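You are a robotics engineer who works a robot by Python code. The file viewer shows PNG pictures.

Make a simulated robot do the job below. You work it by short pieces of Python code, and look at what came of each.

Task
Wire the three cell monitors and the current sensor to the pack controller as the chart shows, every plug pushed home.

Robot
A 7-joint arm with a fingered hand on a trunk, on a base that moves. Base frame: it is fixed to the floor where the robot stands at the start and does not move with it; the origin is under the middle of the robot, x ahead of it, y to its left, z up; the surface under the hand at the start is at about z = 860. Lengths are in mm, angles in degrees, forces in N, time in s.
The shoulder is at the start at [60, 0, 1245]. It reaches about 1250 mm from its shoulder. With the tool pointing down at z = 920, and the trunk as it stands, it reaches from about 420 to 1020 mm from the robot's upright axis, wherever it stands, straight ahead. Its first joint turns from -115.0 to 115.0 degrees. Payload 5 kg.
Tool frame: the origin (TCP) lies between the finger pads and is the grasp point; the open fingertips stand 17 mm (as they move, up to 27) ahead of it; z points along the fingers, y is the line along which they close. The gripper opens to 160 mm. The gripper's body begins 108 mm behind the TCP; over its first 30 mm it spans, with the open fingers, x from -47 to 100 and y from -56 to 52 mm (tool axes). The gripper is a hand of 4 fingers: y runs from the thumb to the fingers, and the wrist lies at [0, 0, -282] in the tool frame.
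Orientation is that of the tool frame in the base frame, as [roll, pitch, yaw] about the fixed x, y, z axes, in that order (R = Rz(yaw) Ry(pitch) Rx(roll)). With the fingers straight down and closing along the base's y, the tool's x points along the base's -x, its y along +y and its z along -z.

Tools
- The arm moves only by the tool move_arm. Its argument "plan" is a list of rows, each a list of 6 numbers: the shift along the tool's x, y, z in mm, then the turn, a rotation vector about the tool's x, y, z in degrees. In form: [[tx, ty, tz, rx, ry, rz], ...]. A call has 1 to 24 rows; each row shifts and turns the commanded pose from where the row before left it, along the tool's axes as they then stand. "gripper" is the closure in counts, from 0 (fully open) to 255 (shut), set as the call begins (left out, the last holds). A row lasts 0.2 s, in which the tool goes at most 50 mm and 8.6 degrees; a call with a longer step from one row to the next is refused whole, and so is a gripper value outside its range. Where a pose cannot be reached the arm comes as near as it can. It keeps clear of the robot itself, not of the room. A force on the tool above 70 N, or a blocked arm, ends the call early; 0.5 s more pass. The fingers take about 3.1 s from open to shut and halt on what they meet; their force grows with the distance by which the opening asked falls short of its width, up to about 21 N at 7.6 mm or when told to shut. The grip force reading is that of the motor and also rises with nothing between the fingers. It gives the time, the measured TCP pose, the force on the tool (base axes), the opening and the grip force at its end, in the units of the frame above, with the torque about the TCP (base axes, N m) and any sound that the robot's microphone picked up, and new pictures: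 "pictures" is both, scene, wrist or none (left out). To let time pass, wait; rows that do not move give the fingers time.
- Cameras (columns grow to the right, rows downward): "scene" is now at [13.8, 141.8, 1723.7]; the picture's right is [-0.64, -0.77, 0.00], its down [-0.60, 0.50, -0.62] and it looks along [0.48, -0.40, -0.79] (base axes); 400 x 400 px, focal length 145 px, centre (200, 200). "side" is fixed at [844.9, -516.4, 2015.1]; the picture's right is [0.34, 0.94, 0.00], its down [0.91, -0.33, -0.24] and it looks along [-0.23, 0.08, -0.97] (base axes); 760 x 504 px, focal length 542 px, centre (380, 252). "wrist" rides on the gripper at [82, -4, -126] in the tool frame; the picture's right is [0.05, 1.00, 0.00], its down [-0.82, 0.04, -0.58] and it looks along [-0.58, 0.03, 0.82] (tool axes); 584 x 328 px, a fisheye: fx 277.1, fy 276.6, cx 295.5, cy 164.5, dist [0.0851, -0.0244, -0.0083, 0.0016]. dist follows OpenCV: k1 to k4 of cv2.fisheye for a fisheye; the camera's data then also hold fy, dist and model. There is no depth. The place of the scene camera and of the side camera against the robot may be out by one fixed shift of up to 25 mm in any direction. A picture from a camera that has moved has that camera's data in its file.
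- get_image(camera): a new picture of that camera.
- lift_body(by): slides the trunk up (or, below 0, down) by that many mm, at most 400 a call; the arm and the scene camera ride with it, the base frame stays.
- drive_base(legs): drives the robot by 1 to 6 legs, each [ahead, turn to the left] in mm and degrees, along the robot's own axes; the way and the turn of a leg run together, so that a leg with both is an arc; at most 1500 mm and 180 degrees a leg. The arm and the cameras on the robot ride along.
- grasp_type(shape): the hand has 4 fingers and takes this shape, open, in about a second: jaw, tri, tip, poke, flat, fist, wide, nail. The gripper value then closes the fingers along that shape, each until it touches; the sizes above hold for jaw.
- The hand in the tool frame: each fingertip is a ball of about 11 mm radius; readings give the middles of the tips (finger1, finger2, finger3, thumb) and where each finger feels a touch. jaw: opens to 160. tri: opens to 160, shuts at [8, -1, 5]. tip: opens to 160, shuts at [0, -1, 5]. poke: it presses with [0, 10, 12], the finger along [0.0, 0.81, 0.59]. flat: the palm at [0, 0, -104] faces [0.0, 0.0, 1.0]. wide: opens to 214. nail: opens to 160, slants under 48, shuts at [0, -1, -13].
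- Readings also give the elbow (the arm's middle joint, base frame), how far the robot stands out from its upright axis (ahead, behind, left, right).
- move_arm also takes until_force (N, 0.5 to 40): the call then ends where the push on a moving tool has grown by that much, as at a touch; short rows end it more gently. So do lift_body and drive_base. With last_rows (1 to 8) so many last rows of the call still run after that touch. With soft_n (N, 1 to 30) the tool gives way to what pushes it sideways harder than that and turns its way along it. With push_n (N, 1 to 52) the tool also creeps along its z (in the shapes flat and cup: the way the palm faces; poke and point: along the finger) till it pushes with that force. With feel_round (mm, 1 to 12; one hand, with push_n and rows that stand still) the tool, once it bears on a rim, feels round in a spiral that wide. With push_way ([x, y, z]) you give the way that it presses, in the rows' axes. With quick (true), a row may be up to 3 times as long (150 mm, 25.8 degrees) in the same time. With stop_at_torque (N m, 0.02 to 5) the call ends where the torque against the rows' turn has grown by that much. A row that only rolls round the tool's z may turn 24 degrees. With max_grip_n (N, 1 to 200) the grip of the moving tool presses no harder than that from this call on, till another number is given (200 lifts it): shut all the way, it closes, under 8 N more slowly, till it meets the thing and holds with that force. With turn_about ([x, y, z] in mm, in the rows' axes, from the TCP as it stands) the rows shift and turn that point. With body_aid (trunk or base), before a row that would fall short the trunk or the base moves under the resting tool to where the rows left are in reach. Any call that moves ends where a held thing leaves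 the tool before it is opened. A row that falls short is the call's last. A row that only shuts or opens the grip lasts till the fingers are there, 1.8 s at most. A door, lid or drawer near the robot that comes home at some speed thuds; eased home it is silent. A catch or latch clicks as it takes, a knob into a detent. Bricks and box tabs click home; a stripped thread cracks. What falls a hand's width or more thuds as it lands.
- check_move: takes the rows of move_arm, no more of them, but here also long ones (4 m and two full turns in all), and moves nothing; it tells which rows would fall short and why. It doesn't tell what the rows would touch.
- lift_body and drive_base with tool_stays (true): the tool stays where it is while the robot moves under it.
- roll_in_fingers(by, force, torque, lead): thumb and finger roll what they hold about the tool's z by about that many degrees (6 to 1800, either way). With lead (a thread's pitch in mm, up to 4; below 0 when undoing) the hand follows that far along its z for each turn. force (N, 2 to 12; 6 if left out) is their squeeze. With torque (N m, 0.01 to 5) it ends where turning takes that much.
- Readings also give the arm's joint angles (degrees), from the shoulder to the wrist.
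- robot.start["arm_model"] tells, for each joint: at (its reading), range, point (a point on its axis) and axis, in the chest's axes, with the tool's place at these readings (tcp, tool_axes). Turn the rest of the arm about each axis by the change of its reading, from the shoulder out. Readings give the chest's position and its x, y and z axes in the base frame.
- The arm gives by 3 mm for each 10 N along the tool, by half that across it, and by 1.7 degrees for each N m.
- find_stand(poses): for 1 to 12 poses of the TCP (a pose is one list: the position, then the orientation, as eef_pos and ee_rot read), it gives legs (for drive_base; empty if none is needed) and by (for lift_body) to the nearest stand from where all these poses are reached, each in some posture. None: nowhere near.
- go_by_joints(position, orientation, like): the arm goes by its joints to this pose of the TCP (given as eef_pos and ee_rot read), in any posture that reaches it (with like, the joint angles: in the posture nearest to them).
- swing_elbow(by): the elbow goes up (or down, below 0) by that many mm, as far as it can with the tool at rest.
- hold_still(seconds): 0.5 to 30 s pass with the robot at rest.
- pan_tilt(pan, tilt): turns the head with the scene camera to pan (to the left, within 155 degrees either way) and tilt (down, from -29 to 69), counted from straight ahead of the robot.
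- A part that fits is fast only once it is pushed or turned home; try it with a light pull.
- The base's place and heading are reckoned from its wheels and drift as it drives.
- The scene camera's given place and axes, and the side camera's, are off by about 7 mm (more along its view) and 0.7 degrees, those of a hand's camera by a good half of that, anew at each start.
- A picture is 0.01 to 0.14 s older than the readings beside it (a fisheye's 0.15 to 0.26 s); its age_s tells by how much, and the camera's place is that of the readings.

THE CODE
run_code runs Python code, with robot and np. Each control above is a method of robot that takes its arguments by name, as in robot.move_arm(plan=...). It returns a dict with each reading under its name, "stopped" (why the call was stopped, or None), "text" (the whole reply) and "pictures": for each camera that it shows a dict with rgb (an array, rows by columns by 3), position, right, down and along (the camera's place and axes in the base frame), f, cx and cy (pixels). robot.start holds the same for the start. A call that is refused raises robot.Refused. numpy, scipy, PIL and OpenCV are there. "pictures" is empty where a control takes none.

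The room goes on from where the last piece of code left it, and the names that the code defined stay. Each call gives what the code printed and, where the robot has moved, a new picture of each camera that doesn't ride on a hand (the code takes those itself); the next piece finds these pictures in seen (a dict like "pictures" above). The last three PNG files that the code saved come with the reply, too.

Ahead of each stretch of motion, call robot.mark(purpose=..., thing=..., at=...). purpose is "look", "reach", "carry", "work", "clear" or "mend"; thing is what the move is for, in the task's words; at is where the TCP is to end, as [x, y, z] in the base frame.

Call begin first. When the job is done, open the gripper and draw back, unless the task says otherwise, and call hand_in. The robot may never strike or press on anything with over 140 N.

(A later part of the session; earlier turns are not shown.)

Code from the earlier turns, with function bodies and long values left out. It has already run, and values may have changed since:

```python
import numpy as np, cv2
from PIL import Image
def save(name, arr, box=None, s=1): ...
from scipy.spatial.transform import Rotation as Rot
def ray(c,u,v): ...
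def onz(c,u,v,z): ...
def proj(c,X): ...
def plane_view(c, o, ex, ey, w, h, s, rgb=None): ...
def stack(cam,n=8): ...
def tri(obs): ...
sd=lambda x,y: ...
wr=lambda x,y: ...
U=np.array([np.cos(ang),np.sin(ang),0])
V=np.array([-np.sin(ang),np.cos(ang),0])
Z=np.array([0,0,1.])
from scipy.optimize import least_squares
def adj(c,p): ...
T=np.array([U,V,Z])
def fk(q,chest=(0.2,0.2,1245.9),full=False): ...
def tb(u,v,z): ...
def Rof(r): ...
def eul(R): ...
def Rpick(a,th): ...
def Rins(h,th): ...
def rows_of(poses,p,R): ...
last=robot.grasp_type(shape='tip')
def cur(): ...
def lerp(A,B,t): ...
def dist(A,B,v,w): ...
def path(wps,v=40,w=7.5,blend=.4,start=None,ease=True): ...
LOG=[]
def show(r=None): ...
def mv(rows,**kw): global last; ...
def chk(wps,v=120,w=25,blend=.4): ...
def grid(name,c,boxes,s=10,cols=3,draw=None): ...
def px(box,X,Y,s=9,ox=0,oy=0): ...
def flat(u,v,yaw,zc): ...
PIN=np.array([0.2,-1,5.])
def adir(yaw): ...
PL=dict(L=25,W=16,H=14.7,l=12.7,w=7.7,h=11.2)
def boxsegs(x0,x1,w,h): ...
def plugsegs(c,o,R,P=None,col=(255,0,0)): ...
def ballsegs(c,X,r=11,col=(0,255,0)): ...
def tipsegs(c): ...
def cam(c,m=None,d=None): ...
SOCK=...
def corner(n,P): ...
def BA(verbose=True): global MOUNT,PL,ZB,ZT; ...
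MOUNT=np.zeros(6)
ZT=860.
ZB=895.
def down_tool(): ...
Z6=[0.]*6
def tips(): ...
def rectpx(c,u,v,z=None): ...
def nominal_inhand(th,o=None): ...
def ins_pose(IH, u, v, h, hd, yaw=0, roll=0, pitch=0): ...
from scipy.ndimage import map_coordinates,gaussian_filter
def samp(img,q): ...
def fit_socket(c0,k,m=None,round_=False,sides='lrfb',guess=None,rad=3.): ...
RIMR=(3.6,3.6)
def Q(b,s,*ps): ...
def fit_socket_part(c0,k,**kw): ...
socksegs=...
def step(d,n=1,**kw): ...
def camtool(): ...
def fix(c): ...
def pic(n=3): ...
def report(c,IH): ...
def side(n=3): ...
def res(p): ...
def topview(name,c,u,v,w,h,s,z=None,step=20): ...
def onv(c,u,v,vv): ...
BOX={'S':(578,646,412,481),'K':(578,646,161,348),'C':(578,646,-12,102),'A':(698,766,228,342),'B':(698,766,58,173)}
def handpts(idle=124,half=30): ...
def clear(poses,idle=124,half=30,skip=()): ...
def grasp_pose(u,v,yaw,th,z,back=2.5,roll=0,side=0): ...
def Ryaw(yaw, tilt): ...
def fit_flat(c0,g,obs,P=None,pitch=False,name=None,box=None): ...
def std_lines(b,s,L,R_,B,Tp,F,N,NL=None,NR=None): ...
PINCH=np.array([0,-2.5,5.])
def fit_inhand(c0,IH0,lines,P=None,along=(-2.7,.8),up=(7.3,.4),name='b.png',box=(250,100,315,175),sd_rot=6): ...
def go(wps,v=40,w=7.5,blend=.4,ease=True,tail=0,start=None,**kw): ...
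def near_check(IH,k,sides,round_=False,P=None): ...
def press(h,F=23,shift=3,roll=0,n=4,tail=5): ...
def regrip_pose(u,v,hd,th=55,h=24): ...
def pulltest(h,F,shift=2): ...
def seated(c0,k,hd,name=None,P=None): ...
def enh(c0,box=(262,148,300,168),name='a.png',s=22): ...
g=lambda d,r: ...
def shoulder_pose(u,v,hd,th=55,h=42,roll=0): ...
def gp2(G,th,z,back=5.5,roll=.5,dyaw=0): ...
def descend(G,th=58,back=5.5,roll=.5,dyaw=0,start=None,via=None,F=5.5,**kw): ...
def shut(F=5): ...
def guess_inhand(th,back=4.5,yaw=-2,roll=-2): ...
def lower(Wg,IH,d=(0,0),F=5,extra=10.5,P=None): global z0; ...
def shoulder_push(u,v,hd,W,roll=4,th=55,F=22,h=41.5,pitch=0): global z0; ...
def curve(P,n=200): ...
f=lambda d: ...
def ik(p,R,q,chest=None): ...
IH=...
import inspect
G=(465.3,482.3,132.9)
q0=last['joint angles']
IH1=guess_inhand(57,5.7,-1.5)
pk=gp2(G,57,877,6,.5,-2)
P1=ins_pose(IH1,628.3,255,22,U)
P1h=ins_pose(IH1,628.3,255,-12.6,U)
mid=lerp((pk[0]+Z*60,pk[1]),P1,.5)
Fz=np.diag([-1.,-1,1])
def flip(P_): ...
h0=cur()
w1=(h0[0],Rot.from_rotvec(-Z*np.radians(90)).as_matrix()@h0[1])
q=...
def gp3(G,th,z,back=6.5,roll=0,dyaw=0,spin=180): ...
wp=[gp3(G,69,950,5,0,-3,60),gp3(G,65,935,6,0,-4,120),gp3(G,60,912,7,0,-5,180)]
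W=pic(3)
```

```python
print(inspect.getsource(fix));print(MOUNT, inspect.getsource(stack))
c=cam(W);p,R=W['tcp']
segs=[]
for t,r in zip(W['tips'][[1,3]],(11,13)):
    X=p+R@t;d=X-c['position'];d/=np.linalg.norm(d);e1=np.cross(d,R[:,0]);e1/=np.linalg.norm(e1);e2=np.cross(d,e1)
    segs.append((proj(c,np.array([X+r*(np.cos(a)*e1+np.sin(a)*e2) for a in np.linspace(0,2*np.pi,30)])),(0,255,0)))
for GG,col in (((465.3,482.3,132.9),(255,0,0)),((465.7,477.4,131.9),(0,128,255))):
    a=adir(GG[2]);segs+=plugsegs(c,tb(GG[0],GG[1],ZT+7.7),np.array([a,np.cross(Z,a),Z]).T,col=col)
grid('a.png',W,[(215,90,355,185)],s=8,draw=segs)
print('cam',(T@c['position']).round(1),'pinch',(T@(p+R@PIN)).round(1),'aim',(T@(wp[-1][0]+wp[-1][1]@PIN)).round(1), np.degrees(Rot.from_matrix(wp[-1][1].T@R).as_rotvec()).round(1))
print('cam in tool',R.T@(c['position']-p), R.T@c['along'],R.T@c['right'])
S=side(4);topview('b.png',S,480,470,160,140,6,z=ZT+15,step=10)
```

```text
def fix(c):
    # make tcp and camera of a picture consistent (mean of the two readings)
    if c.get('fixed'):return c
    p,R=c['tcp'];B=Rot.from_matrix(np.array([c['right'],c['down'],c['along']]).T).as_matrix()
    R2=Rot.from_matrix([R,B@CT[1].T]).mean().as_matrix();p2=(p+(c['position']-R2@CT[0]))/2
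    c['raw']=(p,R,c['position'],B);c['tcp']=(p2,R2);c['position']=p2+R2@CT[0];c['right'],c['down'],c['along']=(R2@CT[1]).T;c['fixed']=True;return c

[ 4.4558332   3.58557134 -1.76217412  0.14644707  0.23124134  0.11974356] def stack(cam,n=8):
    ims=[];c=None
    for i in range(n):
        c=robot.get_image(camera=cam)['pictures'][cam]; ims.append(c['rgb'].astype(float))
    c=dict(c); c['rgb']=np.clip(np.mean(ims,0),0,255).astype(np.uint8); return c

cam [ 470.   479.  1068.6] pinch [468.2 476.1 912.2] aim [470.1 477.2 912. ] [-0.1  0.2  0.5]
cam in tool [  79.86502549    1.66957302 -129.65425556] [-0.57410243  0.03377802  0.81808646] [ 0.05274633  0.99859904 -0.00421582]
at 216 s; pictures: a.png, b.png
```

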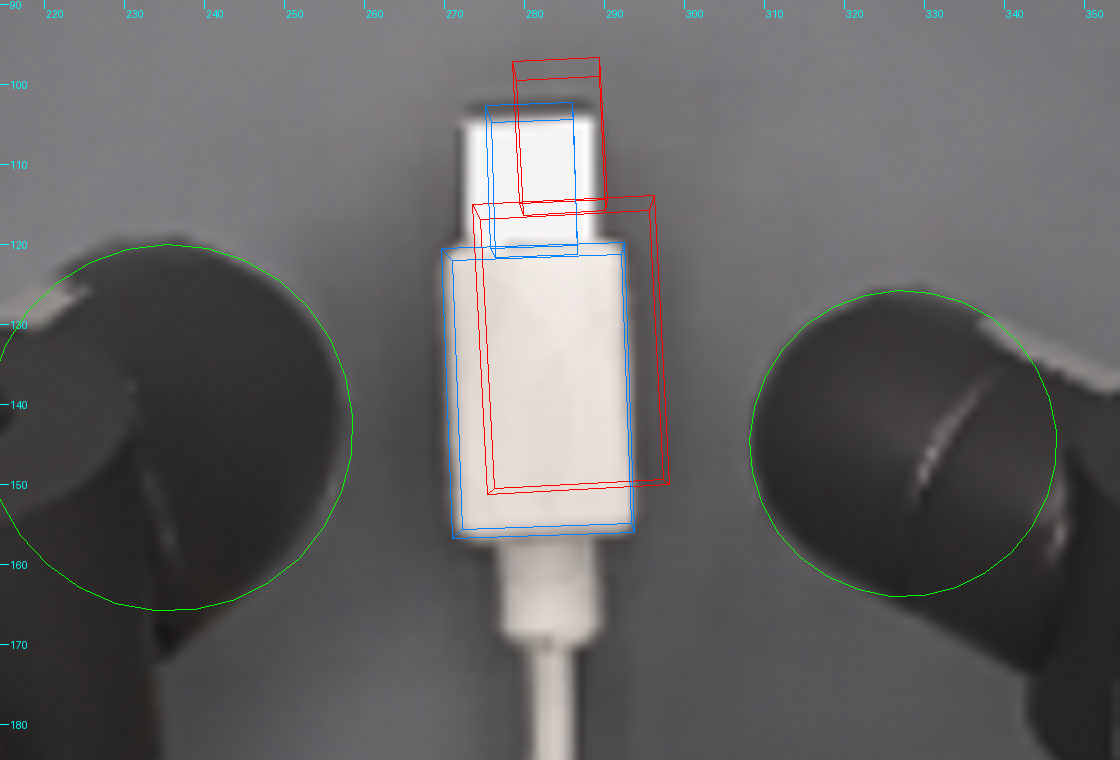

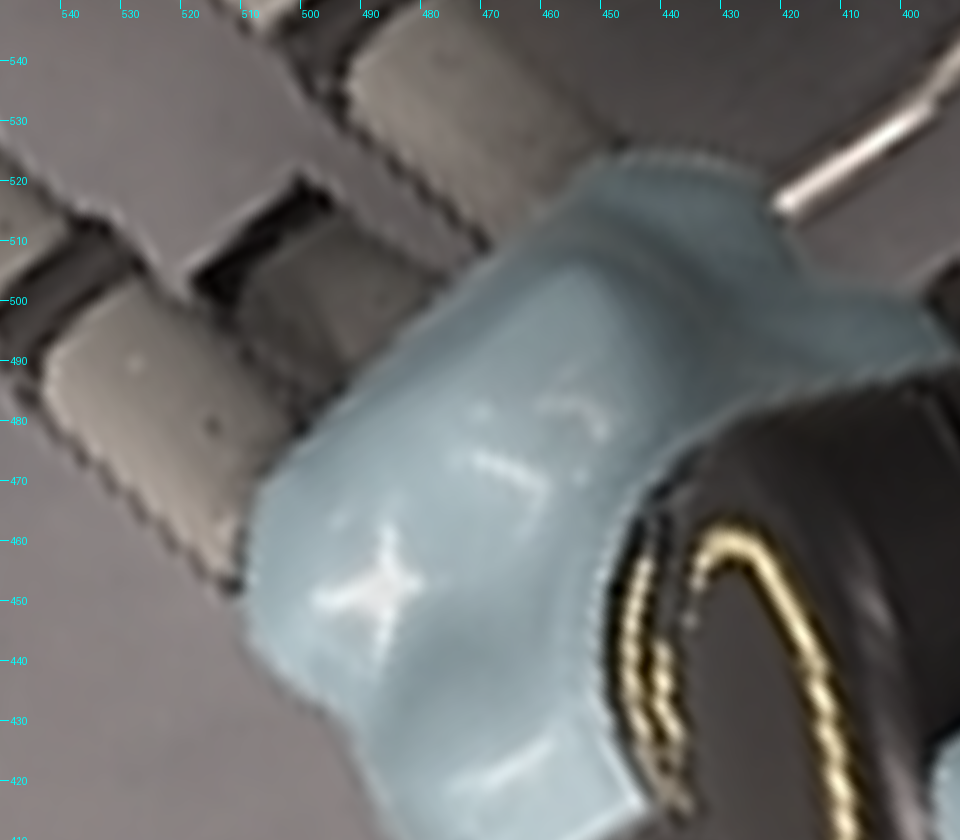

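```python
G=(465.7,477.4,131.9)
e=gp3(G,57,877,6.5,0,-5)
robot.mark(purpose='reach',thing='free plug of the lead from monitor A IN',at=[float(x) for x in e[0]])
go([e],v=18,w=4,start=W['tcp'])
mv([Z6]*3,push_n=5.5,push_way=down_tool());show();tips()
W1=pic(3);grid('a.png',W1,[(215,75,355,175)],s=8)
topview('c.png',cam(W1),465,478,100,80,10,z=ZT+15.5,step=10)
p,R=W1['tcp'];print('pinch',(T@(p+R@PIN)).round(1),'tips',[(T@(p+R@t)).round(1) for t in W1['tips']])
```

```text
t 216.5 uvz [475.2 470.1 879.5] rpy [-179.8, -32.9, 74.6] F(uvz) [ 0.3 -0.3  2.1] M [-0.03  0.05 -0.03] w 28.4 gf 0.1 q [43, 54, 26, 110, 25, 29, -34] stop: None
   > touch: [-, -, -, [-7.7, -29.4, 19.1]]
   > joints allow a turn about the tool's z of: [240.0, -210.0]
t 217.2 uvz [475.1 470.4 879.3] rpy [-179.6, -32.8, 74.5] F(uvz) [-0.9  0.1  5.9] M [-0.11  0.2   0.02] w 28.5 gf 0.1 q [43, 54, 26, 109, 25, 29, -34] stop: None
   > mean force: [-0.45, -0.51, 3.26]
   > touch: [-, -, -, [-8.0, -30.6, 19.2]]
   > joints allow a turn about the tool's z of: [240.0, -210.0]
tips tool [[29.3, 124.7, -14.0], [-0.8, 24.8, 6.1], [-30.6, 124.5, -16.0], [-0.7, -27.3, 3.9]] heights [46.6, 14.0, 15.8, 16.2]
touch [None, None, None, [-8.0, -30.6, 19.2]]
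pinch [471.4 472.3 875.8] tips [array([563. , 559.8, 906.8]), array([492.1, 487.7, 874.2]), array([593.8, 518.6, 876.1]), array([451.3, 455.3, 876.4])]
at 217 s; pictures: scene, side, a.png, c.png
```

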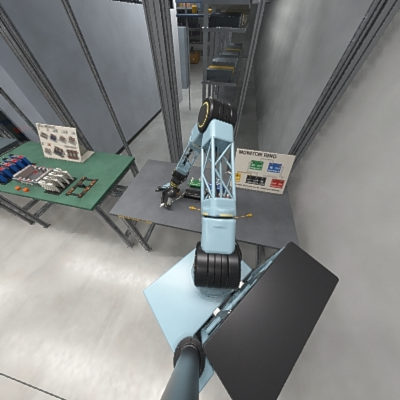

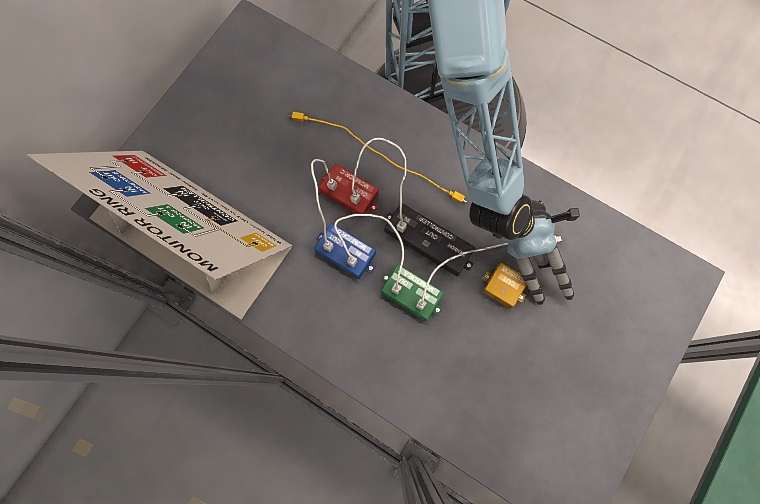

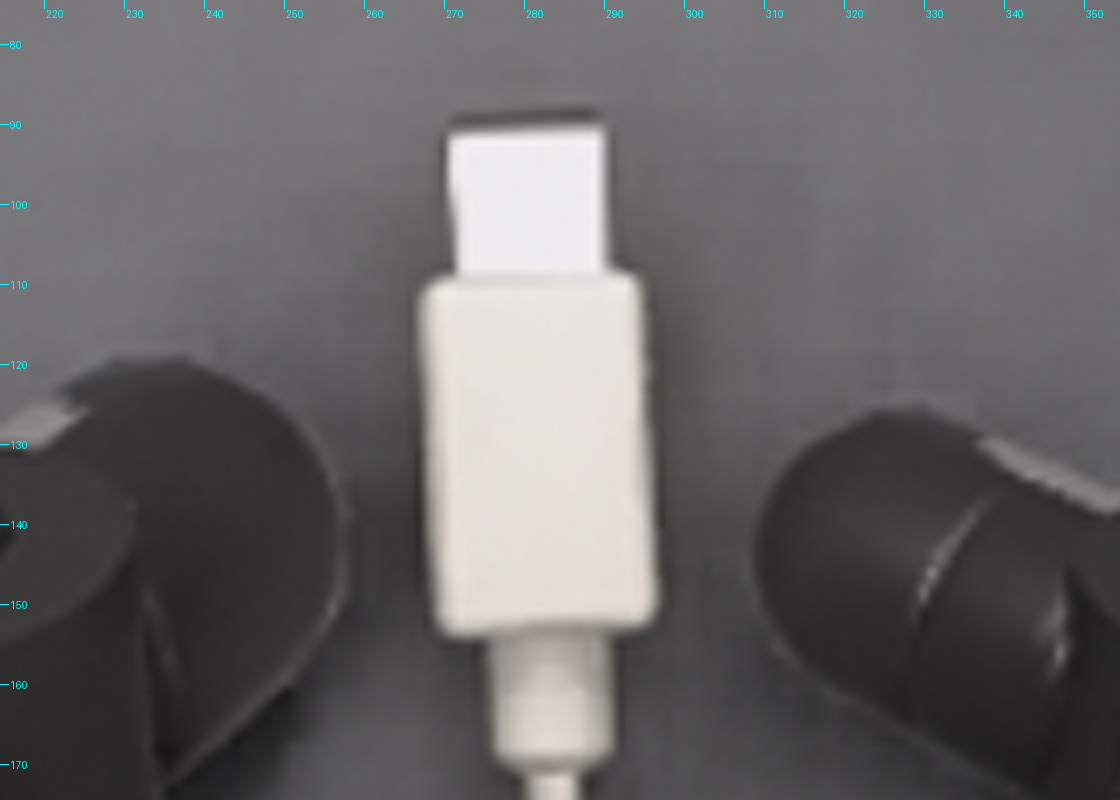

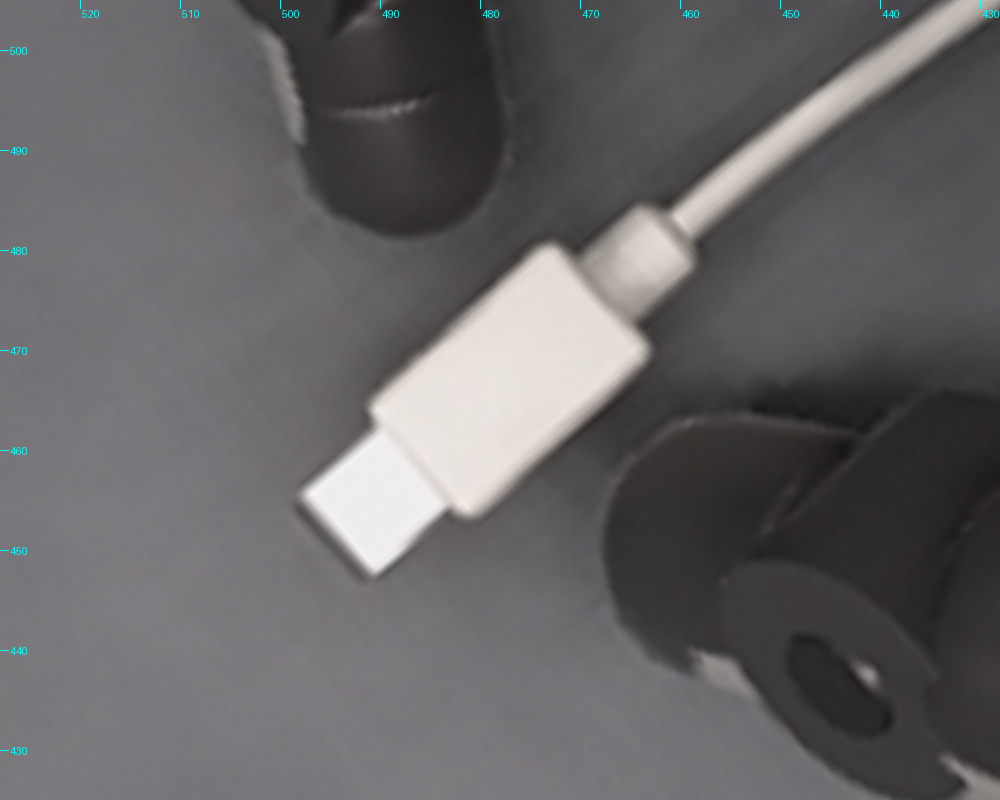

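```python
mv([Z6]*2,gripper=241,push_n=5,push_way=down_tool());show();tips()
W2=pic(2);grid('a.png',W2,[(215,75,355,175)],s=8)
p,R=cur()
robot.mark(purpose='carry',thing='plug for controller OUT',at=[float(x) for x in p+Z*20])
go([(p+Z*20,R)],v=10);tips()
W3=pic(3);grid('b.png',W3,[(215,75,355,175)],s=8)
```

```text
t 218.9 uvz [476.6 471.8 879.9] rpy [179.8, -32.5, 75.0] F(uvz) [2.3 2.3 3.9] M [-0.01 -0.34  0.17] w 13.8 gf 14.4 q [43, 54, 26, 110, 25, 28, -34] stop: None
   > mean force: [1.24, -0.01, 3.84]
   > touch: [-, [0.1, 7.5, 4.9], [-38.8, 86.3, -40.6], [-0.2, -9.8, 4.4]]
   > joints allow a turn about the tool's z of: [240.0, -210.0]
tips tool [[30.0, 108.2, -2.1], [-0.1, 15.6, 4.4], [-29.6, 116.0, -7.7], [0.5, -19.3, 4.1]] heights [38.5, 16.6, 11.2, 17.1]
touch [None, [0.1, 7.5, 4.9], [-38.8, 86.3, -40.6], [-0.2, -9.8, 4.4]]
t 220.3 uvz [475.5 470.4 898.1] rpy [-179.8, -32.7, 74.5] F(uvz) [ 0.3 -0.2 -0.3] M [-0.02  0.03 -0.01] w 12.8 gf 5.7 q [44, 52, 26, 110, 25, 29, -33] stop: None
   > touch: [-, [0.2, 7.3, 6.4], -, [-0.3, -9.1, 3.7]]
   > joints allow a turn about the tool's z of: [240.0, -210.0]
tips tool [[30.6, 97.9, 3.4], [-0.1, 15.9, 6.0], [-30.3, 95.2, 4.0], [0.5, -19.3, 4.1]] heights [51.9, 33.3, 18.5, 35.4]
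touch [None, [0.2, 7.3, 6.4], None, [-0.3, -9.1, 3.7]]
at 220 s; pictures: scene, side, a.png, b.png
```

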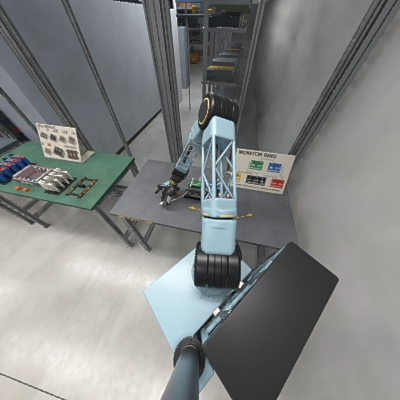

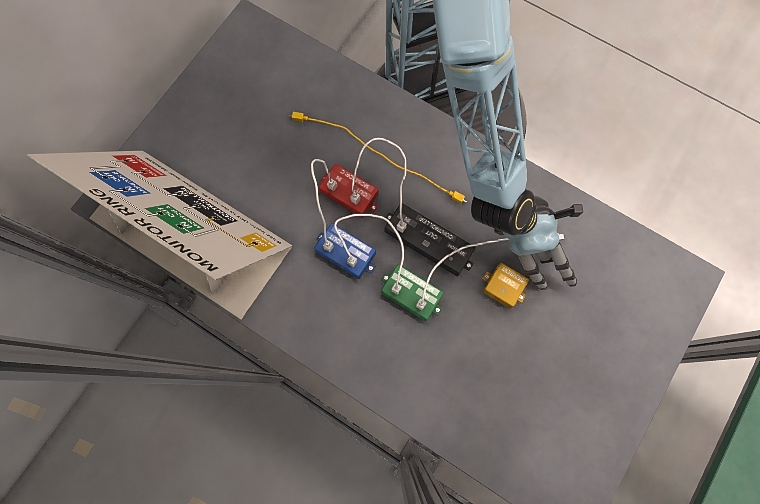

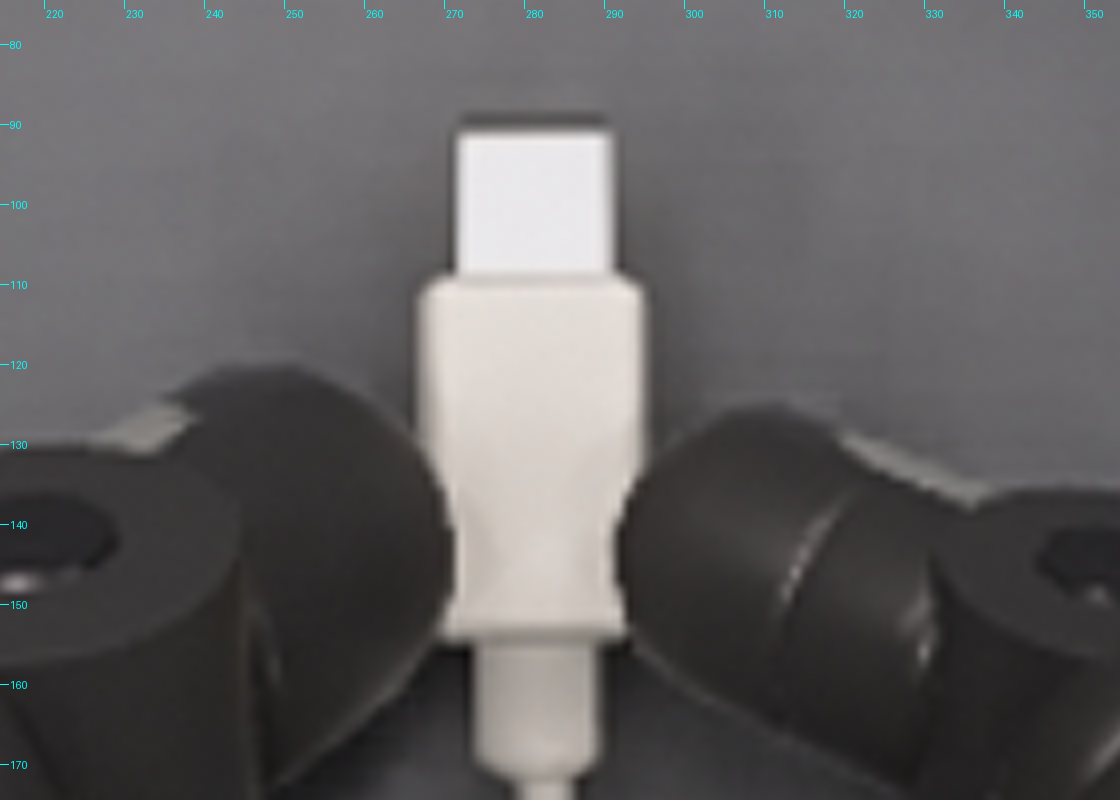

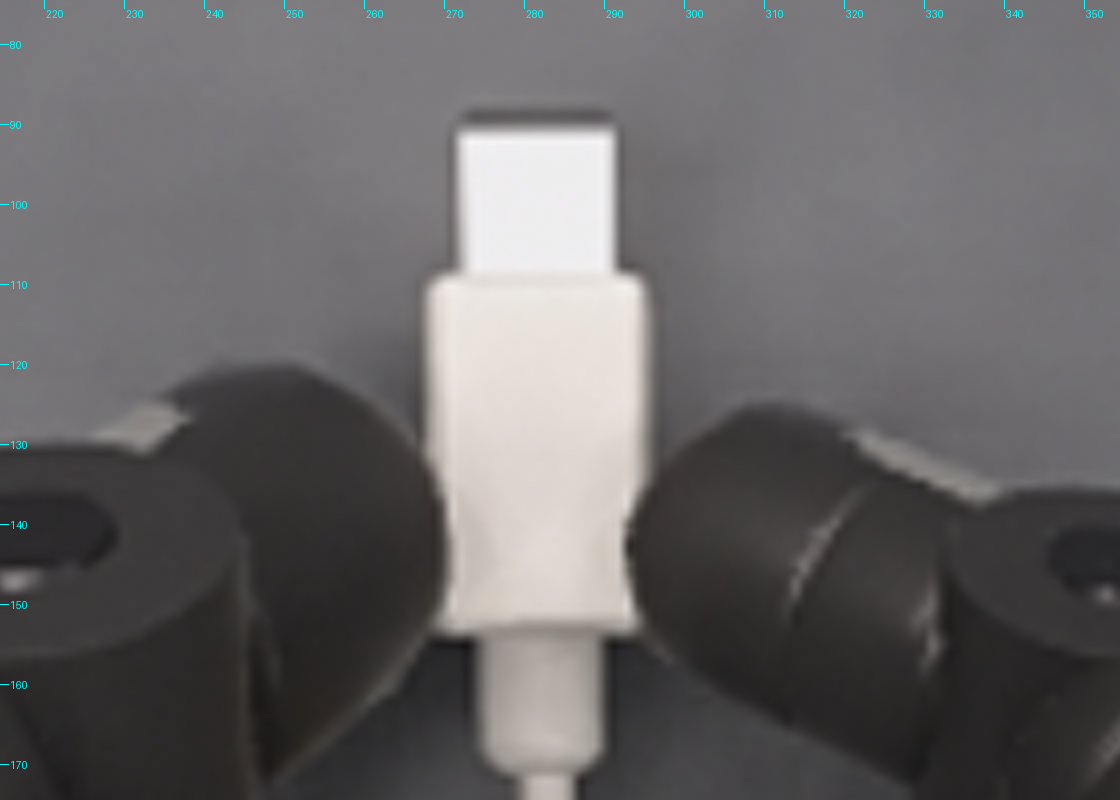

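```python
P2=dict(L=PL['L'],W=15.7,H=15.6,l=PL['l'],w=11.47,h=7.66)
def nominal2(th,back=6.5,up=8.6,yaw=0):
    t=np.radians(th);a=np.array([np.sin(t),0,np.cos(t)]);n=np.array([np.cos(t),0,-np.sin(t)])
    Rp=np.array([a,np.cross(n,a),n]).T@Rot.from_rotvec([0,0,np.radians(yaw)]).as_matrix();return np.array([0,-1.,5])+Rp@np.array([back,0,-up]),Rp
def edges_sub(c0,seg,n=9,rad=2.5):
    g=gaussian_filter(c0['rgb'].astype(float).mean(2),.5);A,B=np.array(seg,float);d=(B-A)/np.linalg.norm(B-A);nn=np.array([-d[1],d[0]]);out=[]
    s=np.arange(-rad,rad+.01,.1)
    for t in np.linspace(0,1,n):
        q=A+(B-A)*t;pr=map_coordinates(g,(q+s[:,None]*nn)[:,::-1].T,order=3);gr=np.abs(np.gradient(pr));wv=np.maximum(gr-.5*gr.max(),0)
        out.append(q+nn*(s@wv/wv.sum()))
    return np.array(out)
def fit2(c0,IH0,segs,P=P2,name='c.png',box=(245,80,320,175),sd=(3,2,.5),sdr=(2,1.5,6)):
    c=cam(c0);p,R=c0['tcp'];lines=[(a,b,edges_sub(c0,s)) for a,b,s in segs]
    def pose(x): return IH0[0]+IH0[1]@x[:3],IH0[1]@Rot.from_rotvec(np.radians(x[3:])).as_matrix()
    def res(x):
        o,Rp=pose(x);r=[]
        for a,b,qs in lines:
            A,B=proj(c,p+(o+np.array([corner(a,P),corner(b,P)])@Rp.T)@R.T);d=(B-A)/np.linalg.norm(B-A)
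            r+=[((q[0]-A[0])*d[1]-(q[1]-A[1])*d[0])/.9 for q in qs]
        return np.concatenate([r,x[:3]/sd,x[3:]/sdr])
    s=least_squares(res,np.zeros(6));o,Rp=pose(s.x)
    print('x',s.x.round(2),'res px',(s.fun[:-6].reshape(len(lines),-1).mean(1)*.9).round(2),[q[2].mean(0).round(2).tolist() for q in lines]);print('axis',Rp[:,0].round(3),'nose tip',(o+Rp[:,0]*(P['L']/2+P['l'])).round(1))
    if name:grid(name,c0,[box],s=10,draw=plugsegs(c,p+R@o,R@Rp,P))
    return o,Rp
SEG2=[('rlt','flt',[(267.5,113),(267.5,128)]),('rrt','frt',[(295.5,113),(295.5,128)]),('rlt','rrt',[(270,153.3),(274,153.3)]),('rlt','rrt',[(290,153.3),(293,153.3)]),('mlt','nlt',[(271.6,93),(271.6,106)]),('mrt','nrt',[(291.3,93),(291.3,106)]),('nlt','nrt',[(274,90.5),(289,90.5)])]
IH0=nominal2(57.2)
print(proj(cam(W3),W3['tcp'][0]+(IH0[0]+np.array([corner(k,P2) for k in('flt','frt')])@IH0[1].T)@W3['tcp'][1].T))
IH=fit2(W3,IH0,SEG2)
p,R=cur()
Hv=ins_pose(IH,628.3-12,255,38,U,pitch=3)
mid=lerp((p+Z*55,R),Hv,.5);mid=(tb(520,375,965),mid[1])
wp=[(p+Z*50-U*5,R),mid,Hv];chk(wp);clear(path(wp),95,19)
for h,t in((0,3),(-6,3)):clear([ins_pose(IH,628.3,255,h,U,pitch=t)],95,19)
```

```text
[[270.00385723 108.70527819]
 [297.56219774 109.87308194]]
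x [-0.56  0.65 -0.44 -0.21  2.83  2.81] res px [-0.19  0.18  0.16  0.15  0.02 -0.01 -0.33] [[268.01, 120.5], [295.12, 120.5], [272.0, 153.86], [291.5, 153.71], [271.87, 99.5], [291.34, 99.5], [281.5, 90.74]]
axis [ 0.812 -0.049  0.582] nose tip [20.7 -2.9 30.6]
5 rows: every row is in reach
clearance: {'S': (17, 0, [-30.0, 93.0, -9.0]), 'K': (43, 14, [30.0, 95.0, 5.0]), 'K_IN': (33, 14, [0.0, -23.0, 7.0]), 'table': (25, 0, [-30.0, 95.0, 5.0])}
clearance: {'K': (6, 0, [30.0, 95.0, 5.0]), 'K_IN': (9, 0, [0.0, -39.0, -13.0]), 'table': (39, 0, [30.0, 95.0, 5.0])}
clearance: {'K': (0, 0, [30.0, 95.0, 5.0]), 'K_IN': (8, 0, [0.0, -39.0, -13.0]), 'table': (33, 0, [30.0, 95.0, 5.0])}
at 220 s; pictures: scene, side, c.png
```

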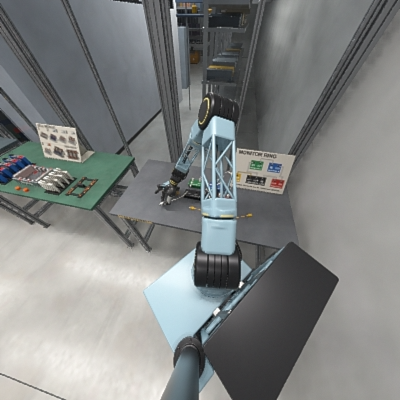

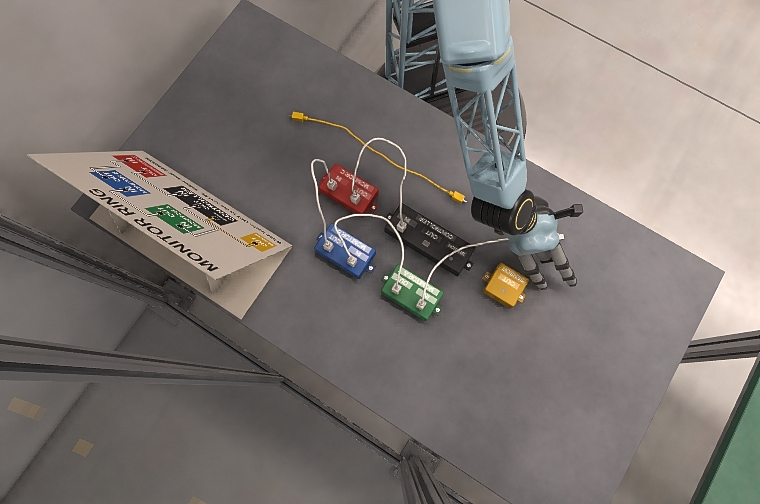

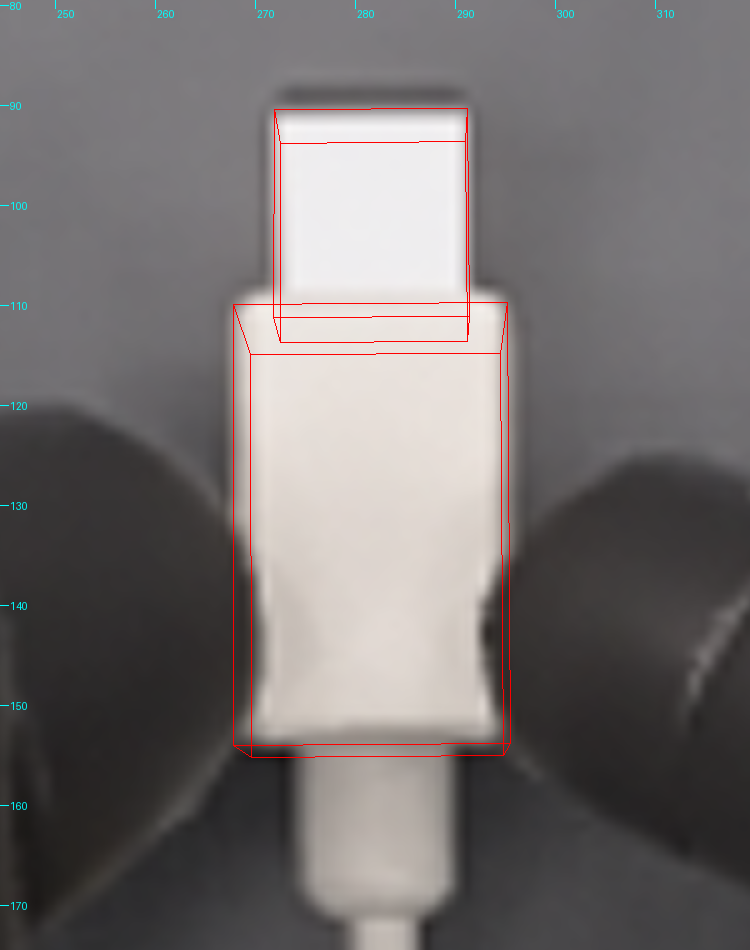

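```python
SEG2=SEG2[:-1]+[('flt','frt',[(269,108.7),(270.5,108.7)]),('flt','frt',[(292.5,108.7),(293.7,108.7)])]
IH=fit2(W3,IH0,SEG2,sdr=(1,.3,6),name=None)
p,R=cur()
Hv=ins_pose(IH,628.3-8,255,32,U,pitch=3)
mid=lerp((p+Z*55,R),Hv,.5);mid=(tb(520,375,965),mid[1])
wp=[(p+Z*50-U*5,R),mid,Hv]
robot.mark(purpose='carry',thing='plug for controller OUT',at=[float(x) for x in Hv[0]])
go(wp,v=25,w=7,gripper=255,tail=1);tips()
Wf=pic(4);Image.fromarray(Wf['rgb']).resize((1168,656),Image.LANCZOS).save('b.png')
grid('a.png',Wf,[(215,20,355,175)],s=6)
S=side(4);topview('c.png',S,620,260,440,360,2.5,z=ZB,step=20)
```

```text
x [ 0.02  0.65  0.1  -0.12 -0.01  2.86] res px [-0.24  0.27 -0.15 -0.17 -0.09  0.06  0.1   0.22] [[268.01, 120.5], [295.12, 120.5], [272.0, 153.86], [291.5, 153.71], [271.87, 99.5], [291.34, 99.5], [269.75, 109.15], [293.1, 108.85]]
axis [ 0.84  -0.05   0.541] nose tip [22.1 -2.9 29.4]
t 224.4 uvz [606.7 253.7 959.6] rpy [168.8, 56.6, 118.0] F(uvz) [-0.4 -0.4 -0.5] M [ 0.   -0.03  0.01] w 12.3 gf 9.2 q [-16, 56, -41, 140, 11, -51, -41] stop: None
   > touch: [-, [0.3, 7.0, 6.3], -, [-0.2, -8.8, 4.3]]
   > joints allow a turn about the tool's z of: [340.0, -150.0]
tips tool [[30.1, 93.1, 5.2], [-0.4, 14.9, 6.3], [-29.5, 93.0, 4.8], [0.5, -19.3, 4.1]] heights [82.0, 98.5, 132.0, 95.3]
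touch [None, [0.3, 7.0, 6.3], None, [-0.2, -8.8, 4.3]]
at 224 s; pictures: scene, side, b.png, a.png, c.png
```

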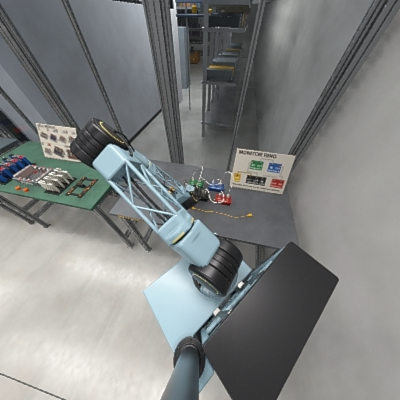

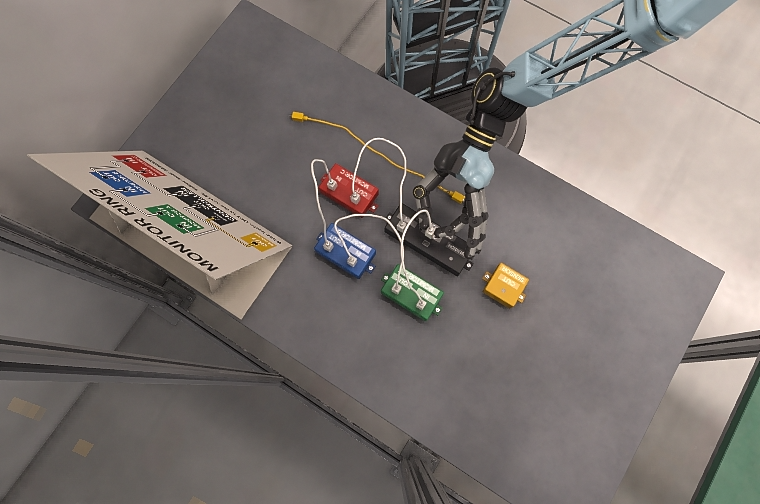

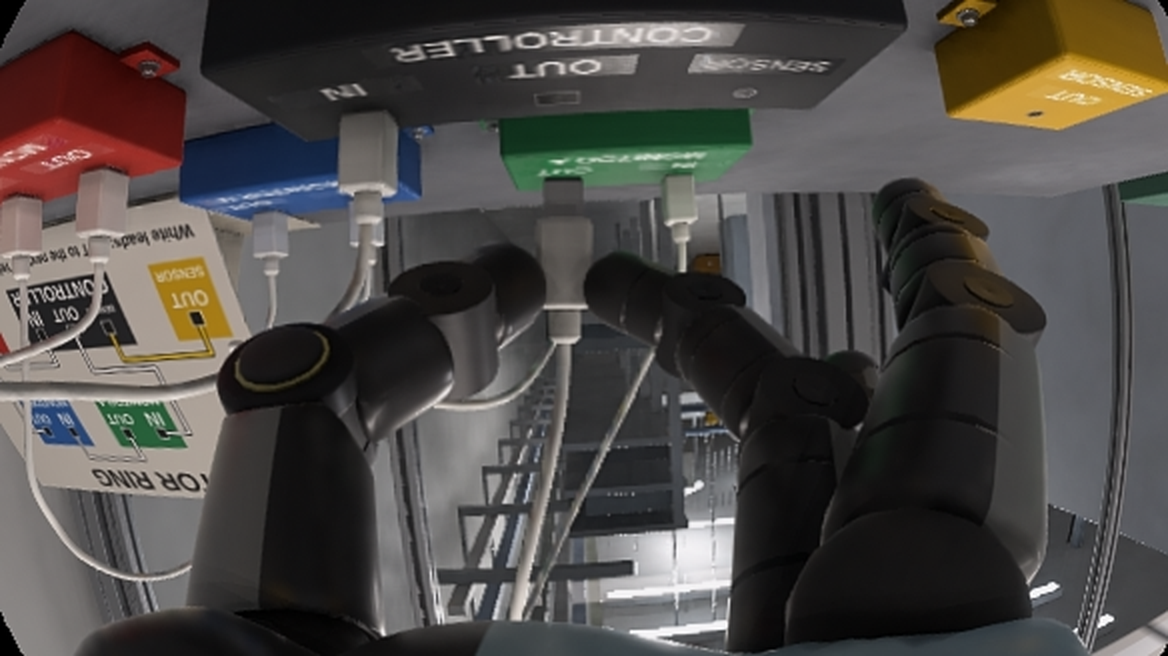

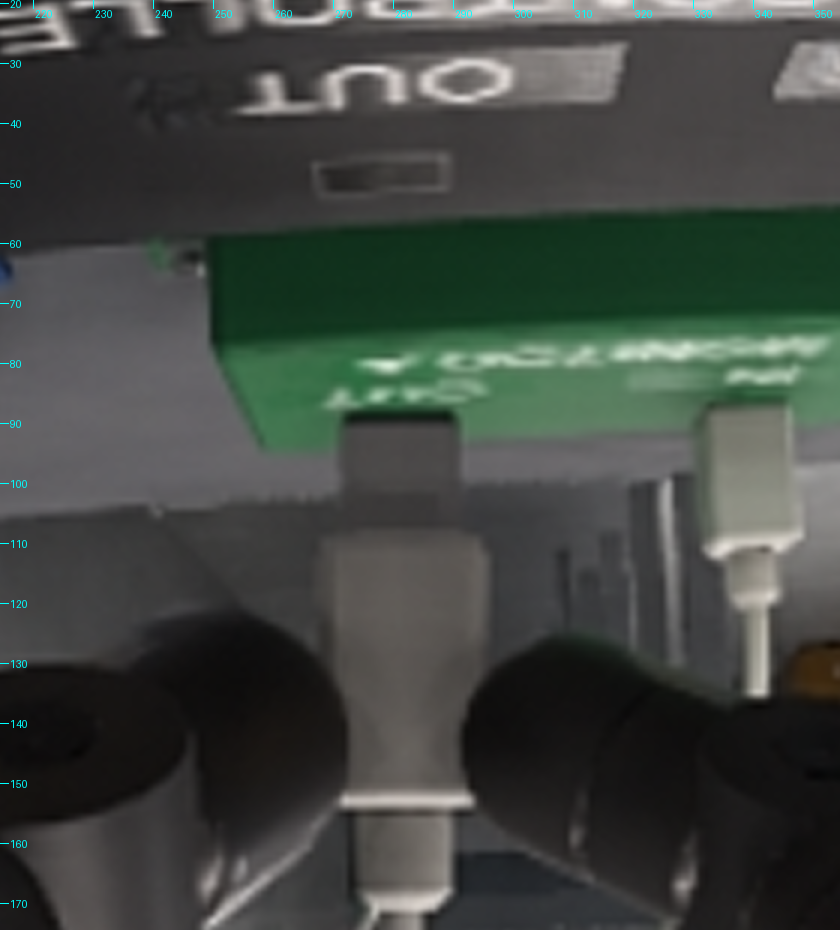

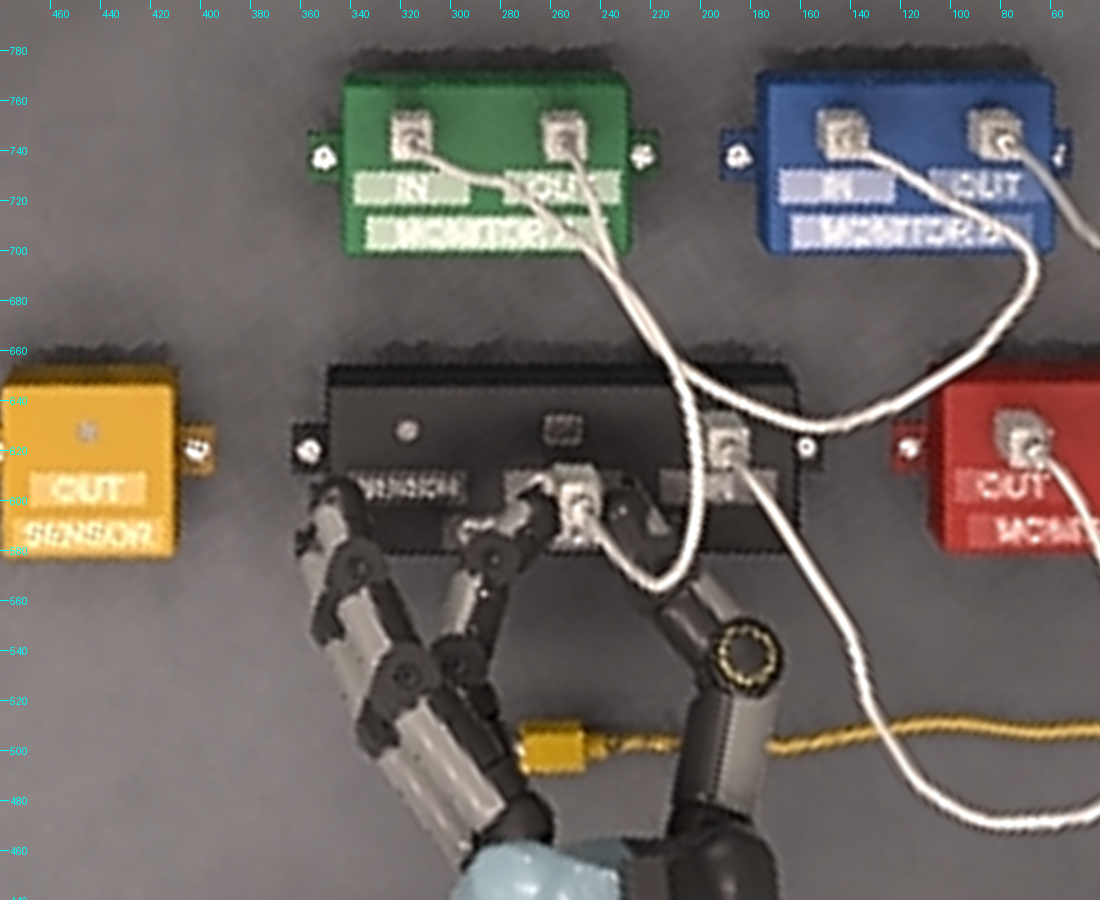

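```python
c=cam(Wf);report(Wf,IH);print('cam',(T@c['position']).round(1))
s1=fit_socket(Wf,'K_OUT',rad=6.);s2=fit_socket(Wf,'K_S',round_=True,rad=7.)
segs=socksegs(c,*SOCK['K_OUT'])+socksegs(c,*SOCK['K_S'],d=RIMR)+socksegs(c,*SOCK['S'],d=RIMR)
for k in ('K_IN','C_OUT','C_IN','A_IN','B_IN'):segs+=seated(Wf,k,-V)
b=BOX['K'];segs.append((proj(c,np.array([tb(u,v,ZB) for (u0,v0),(u1,v1) in zip([(b[0],b[2]),(b[1],b[2]),(b[1],b[3]),(b[0],b[3])],[(b[1],b[2]),(b[1],b[3]),(b[0],b[3]),(b[0],b[2])]) for u,v in zip(np.linspace(u0,u1,12),np.linspace(v0,v1,12))])),(255,255,0)))
grid('a.png',Wf,[(90,0,300,130)],s=6,draw=segs);grid('b.png',Wf,[(330,0,540,130)],s=6,draw=segs)
topview('c.png',c,615,255,240,110,5,z=ZB,step=10)
```

```text
nose tip [618.4 254.  924.8] height over top 31.1 axis lean (u,v) deg [-0.1  3.3] yaw 90.0
cam [453.5 254.8 962.9]
K_OUT [629.99 253.21] score 9.7
K_S [629.73 316.61] score 17.3
at 224 s; pictures: a.png, b.png, c.png
```

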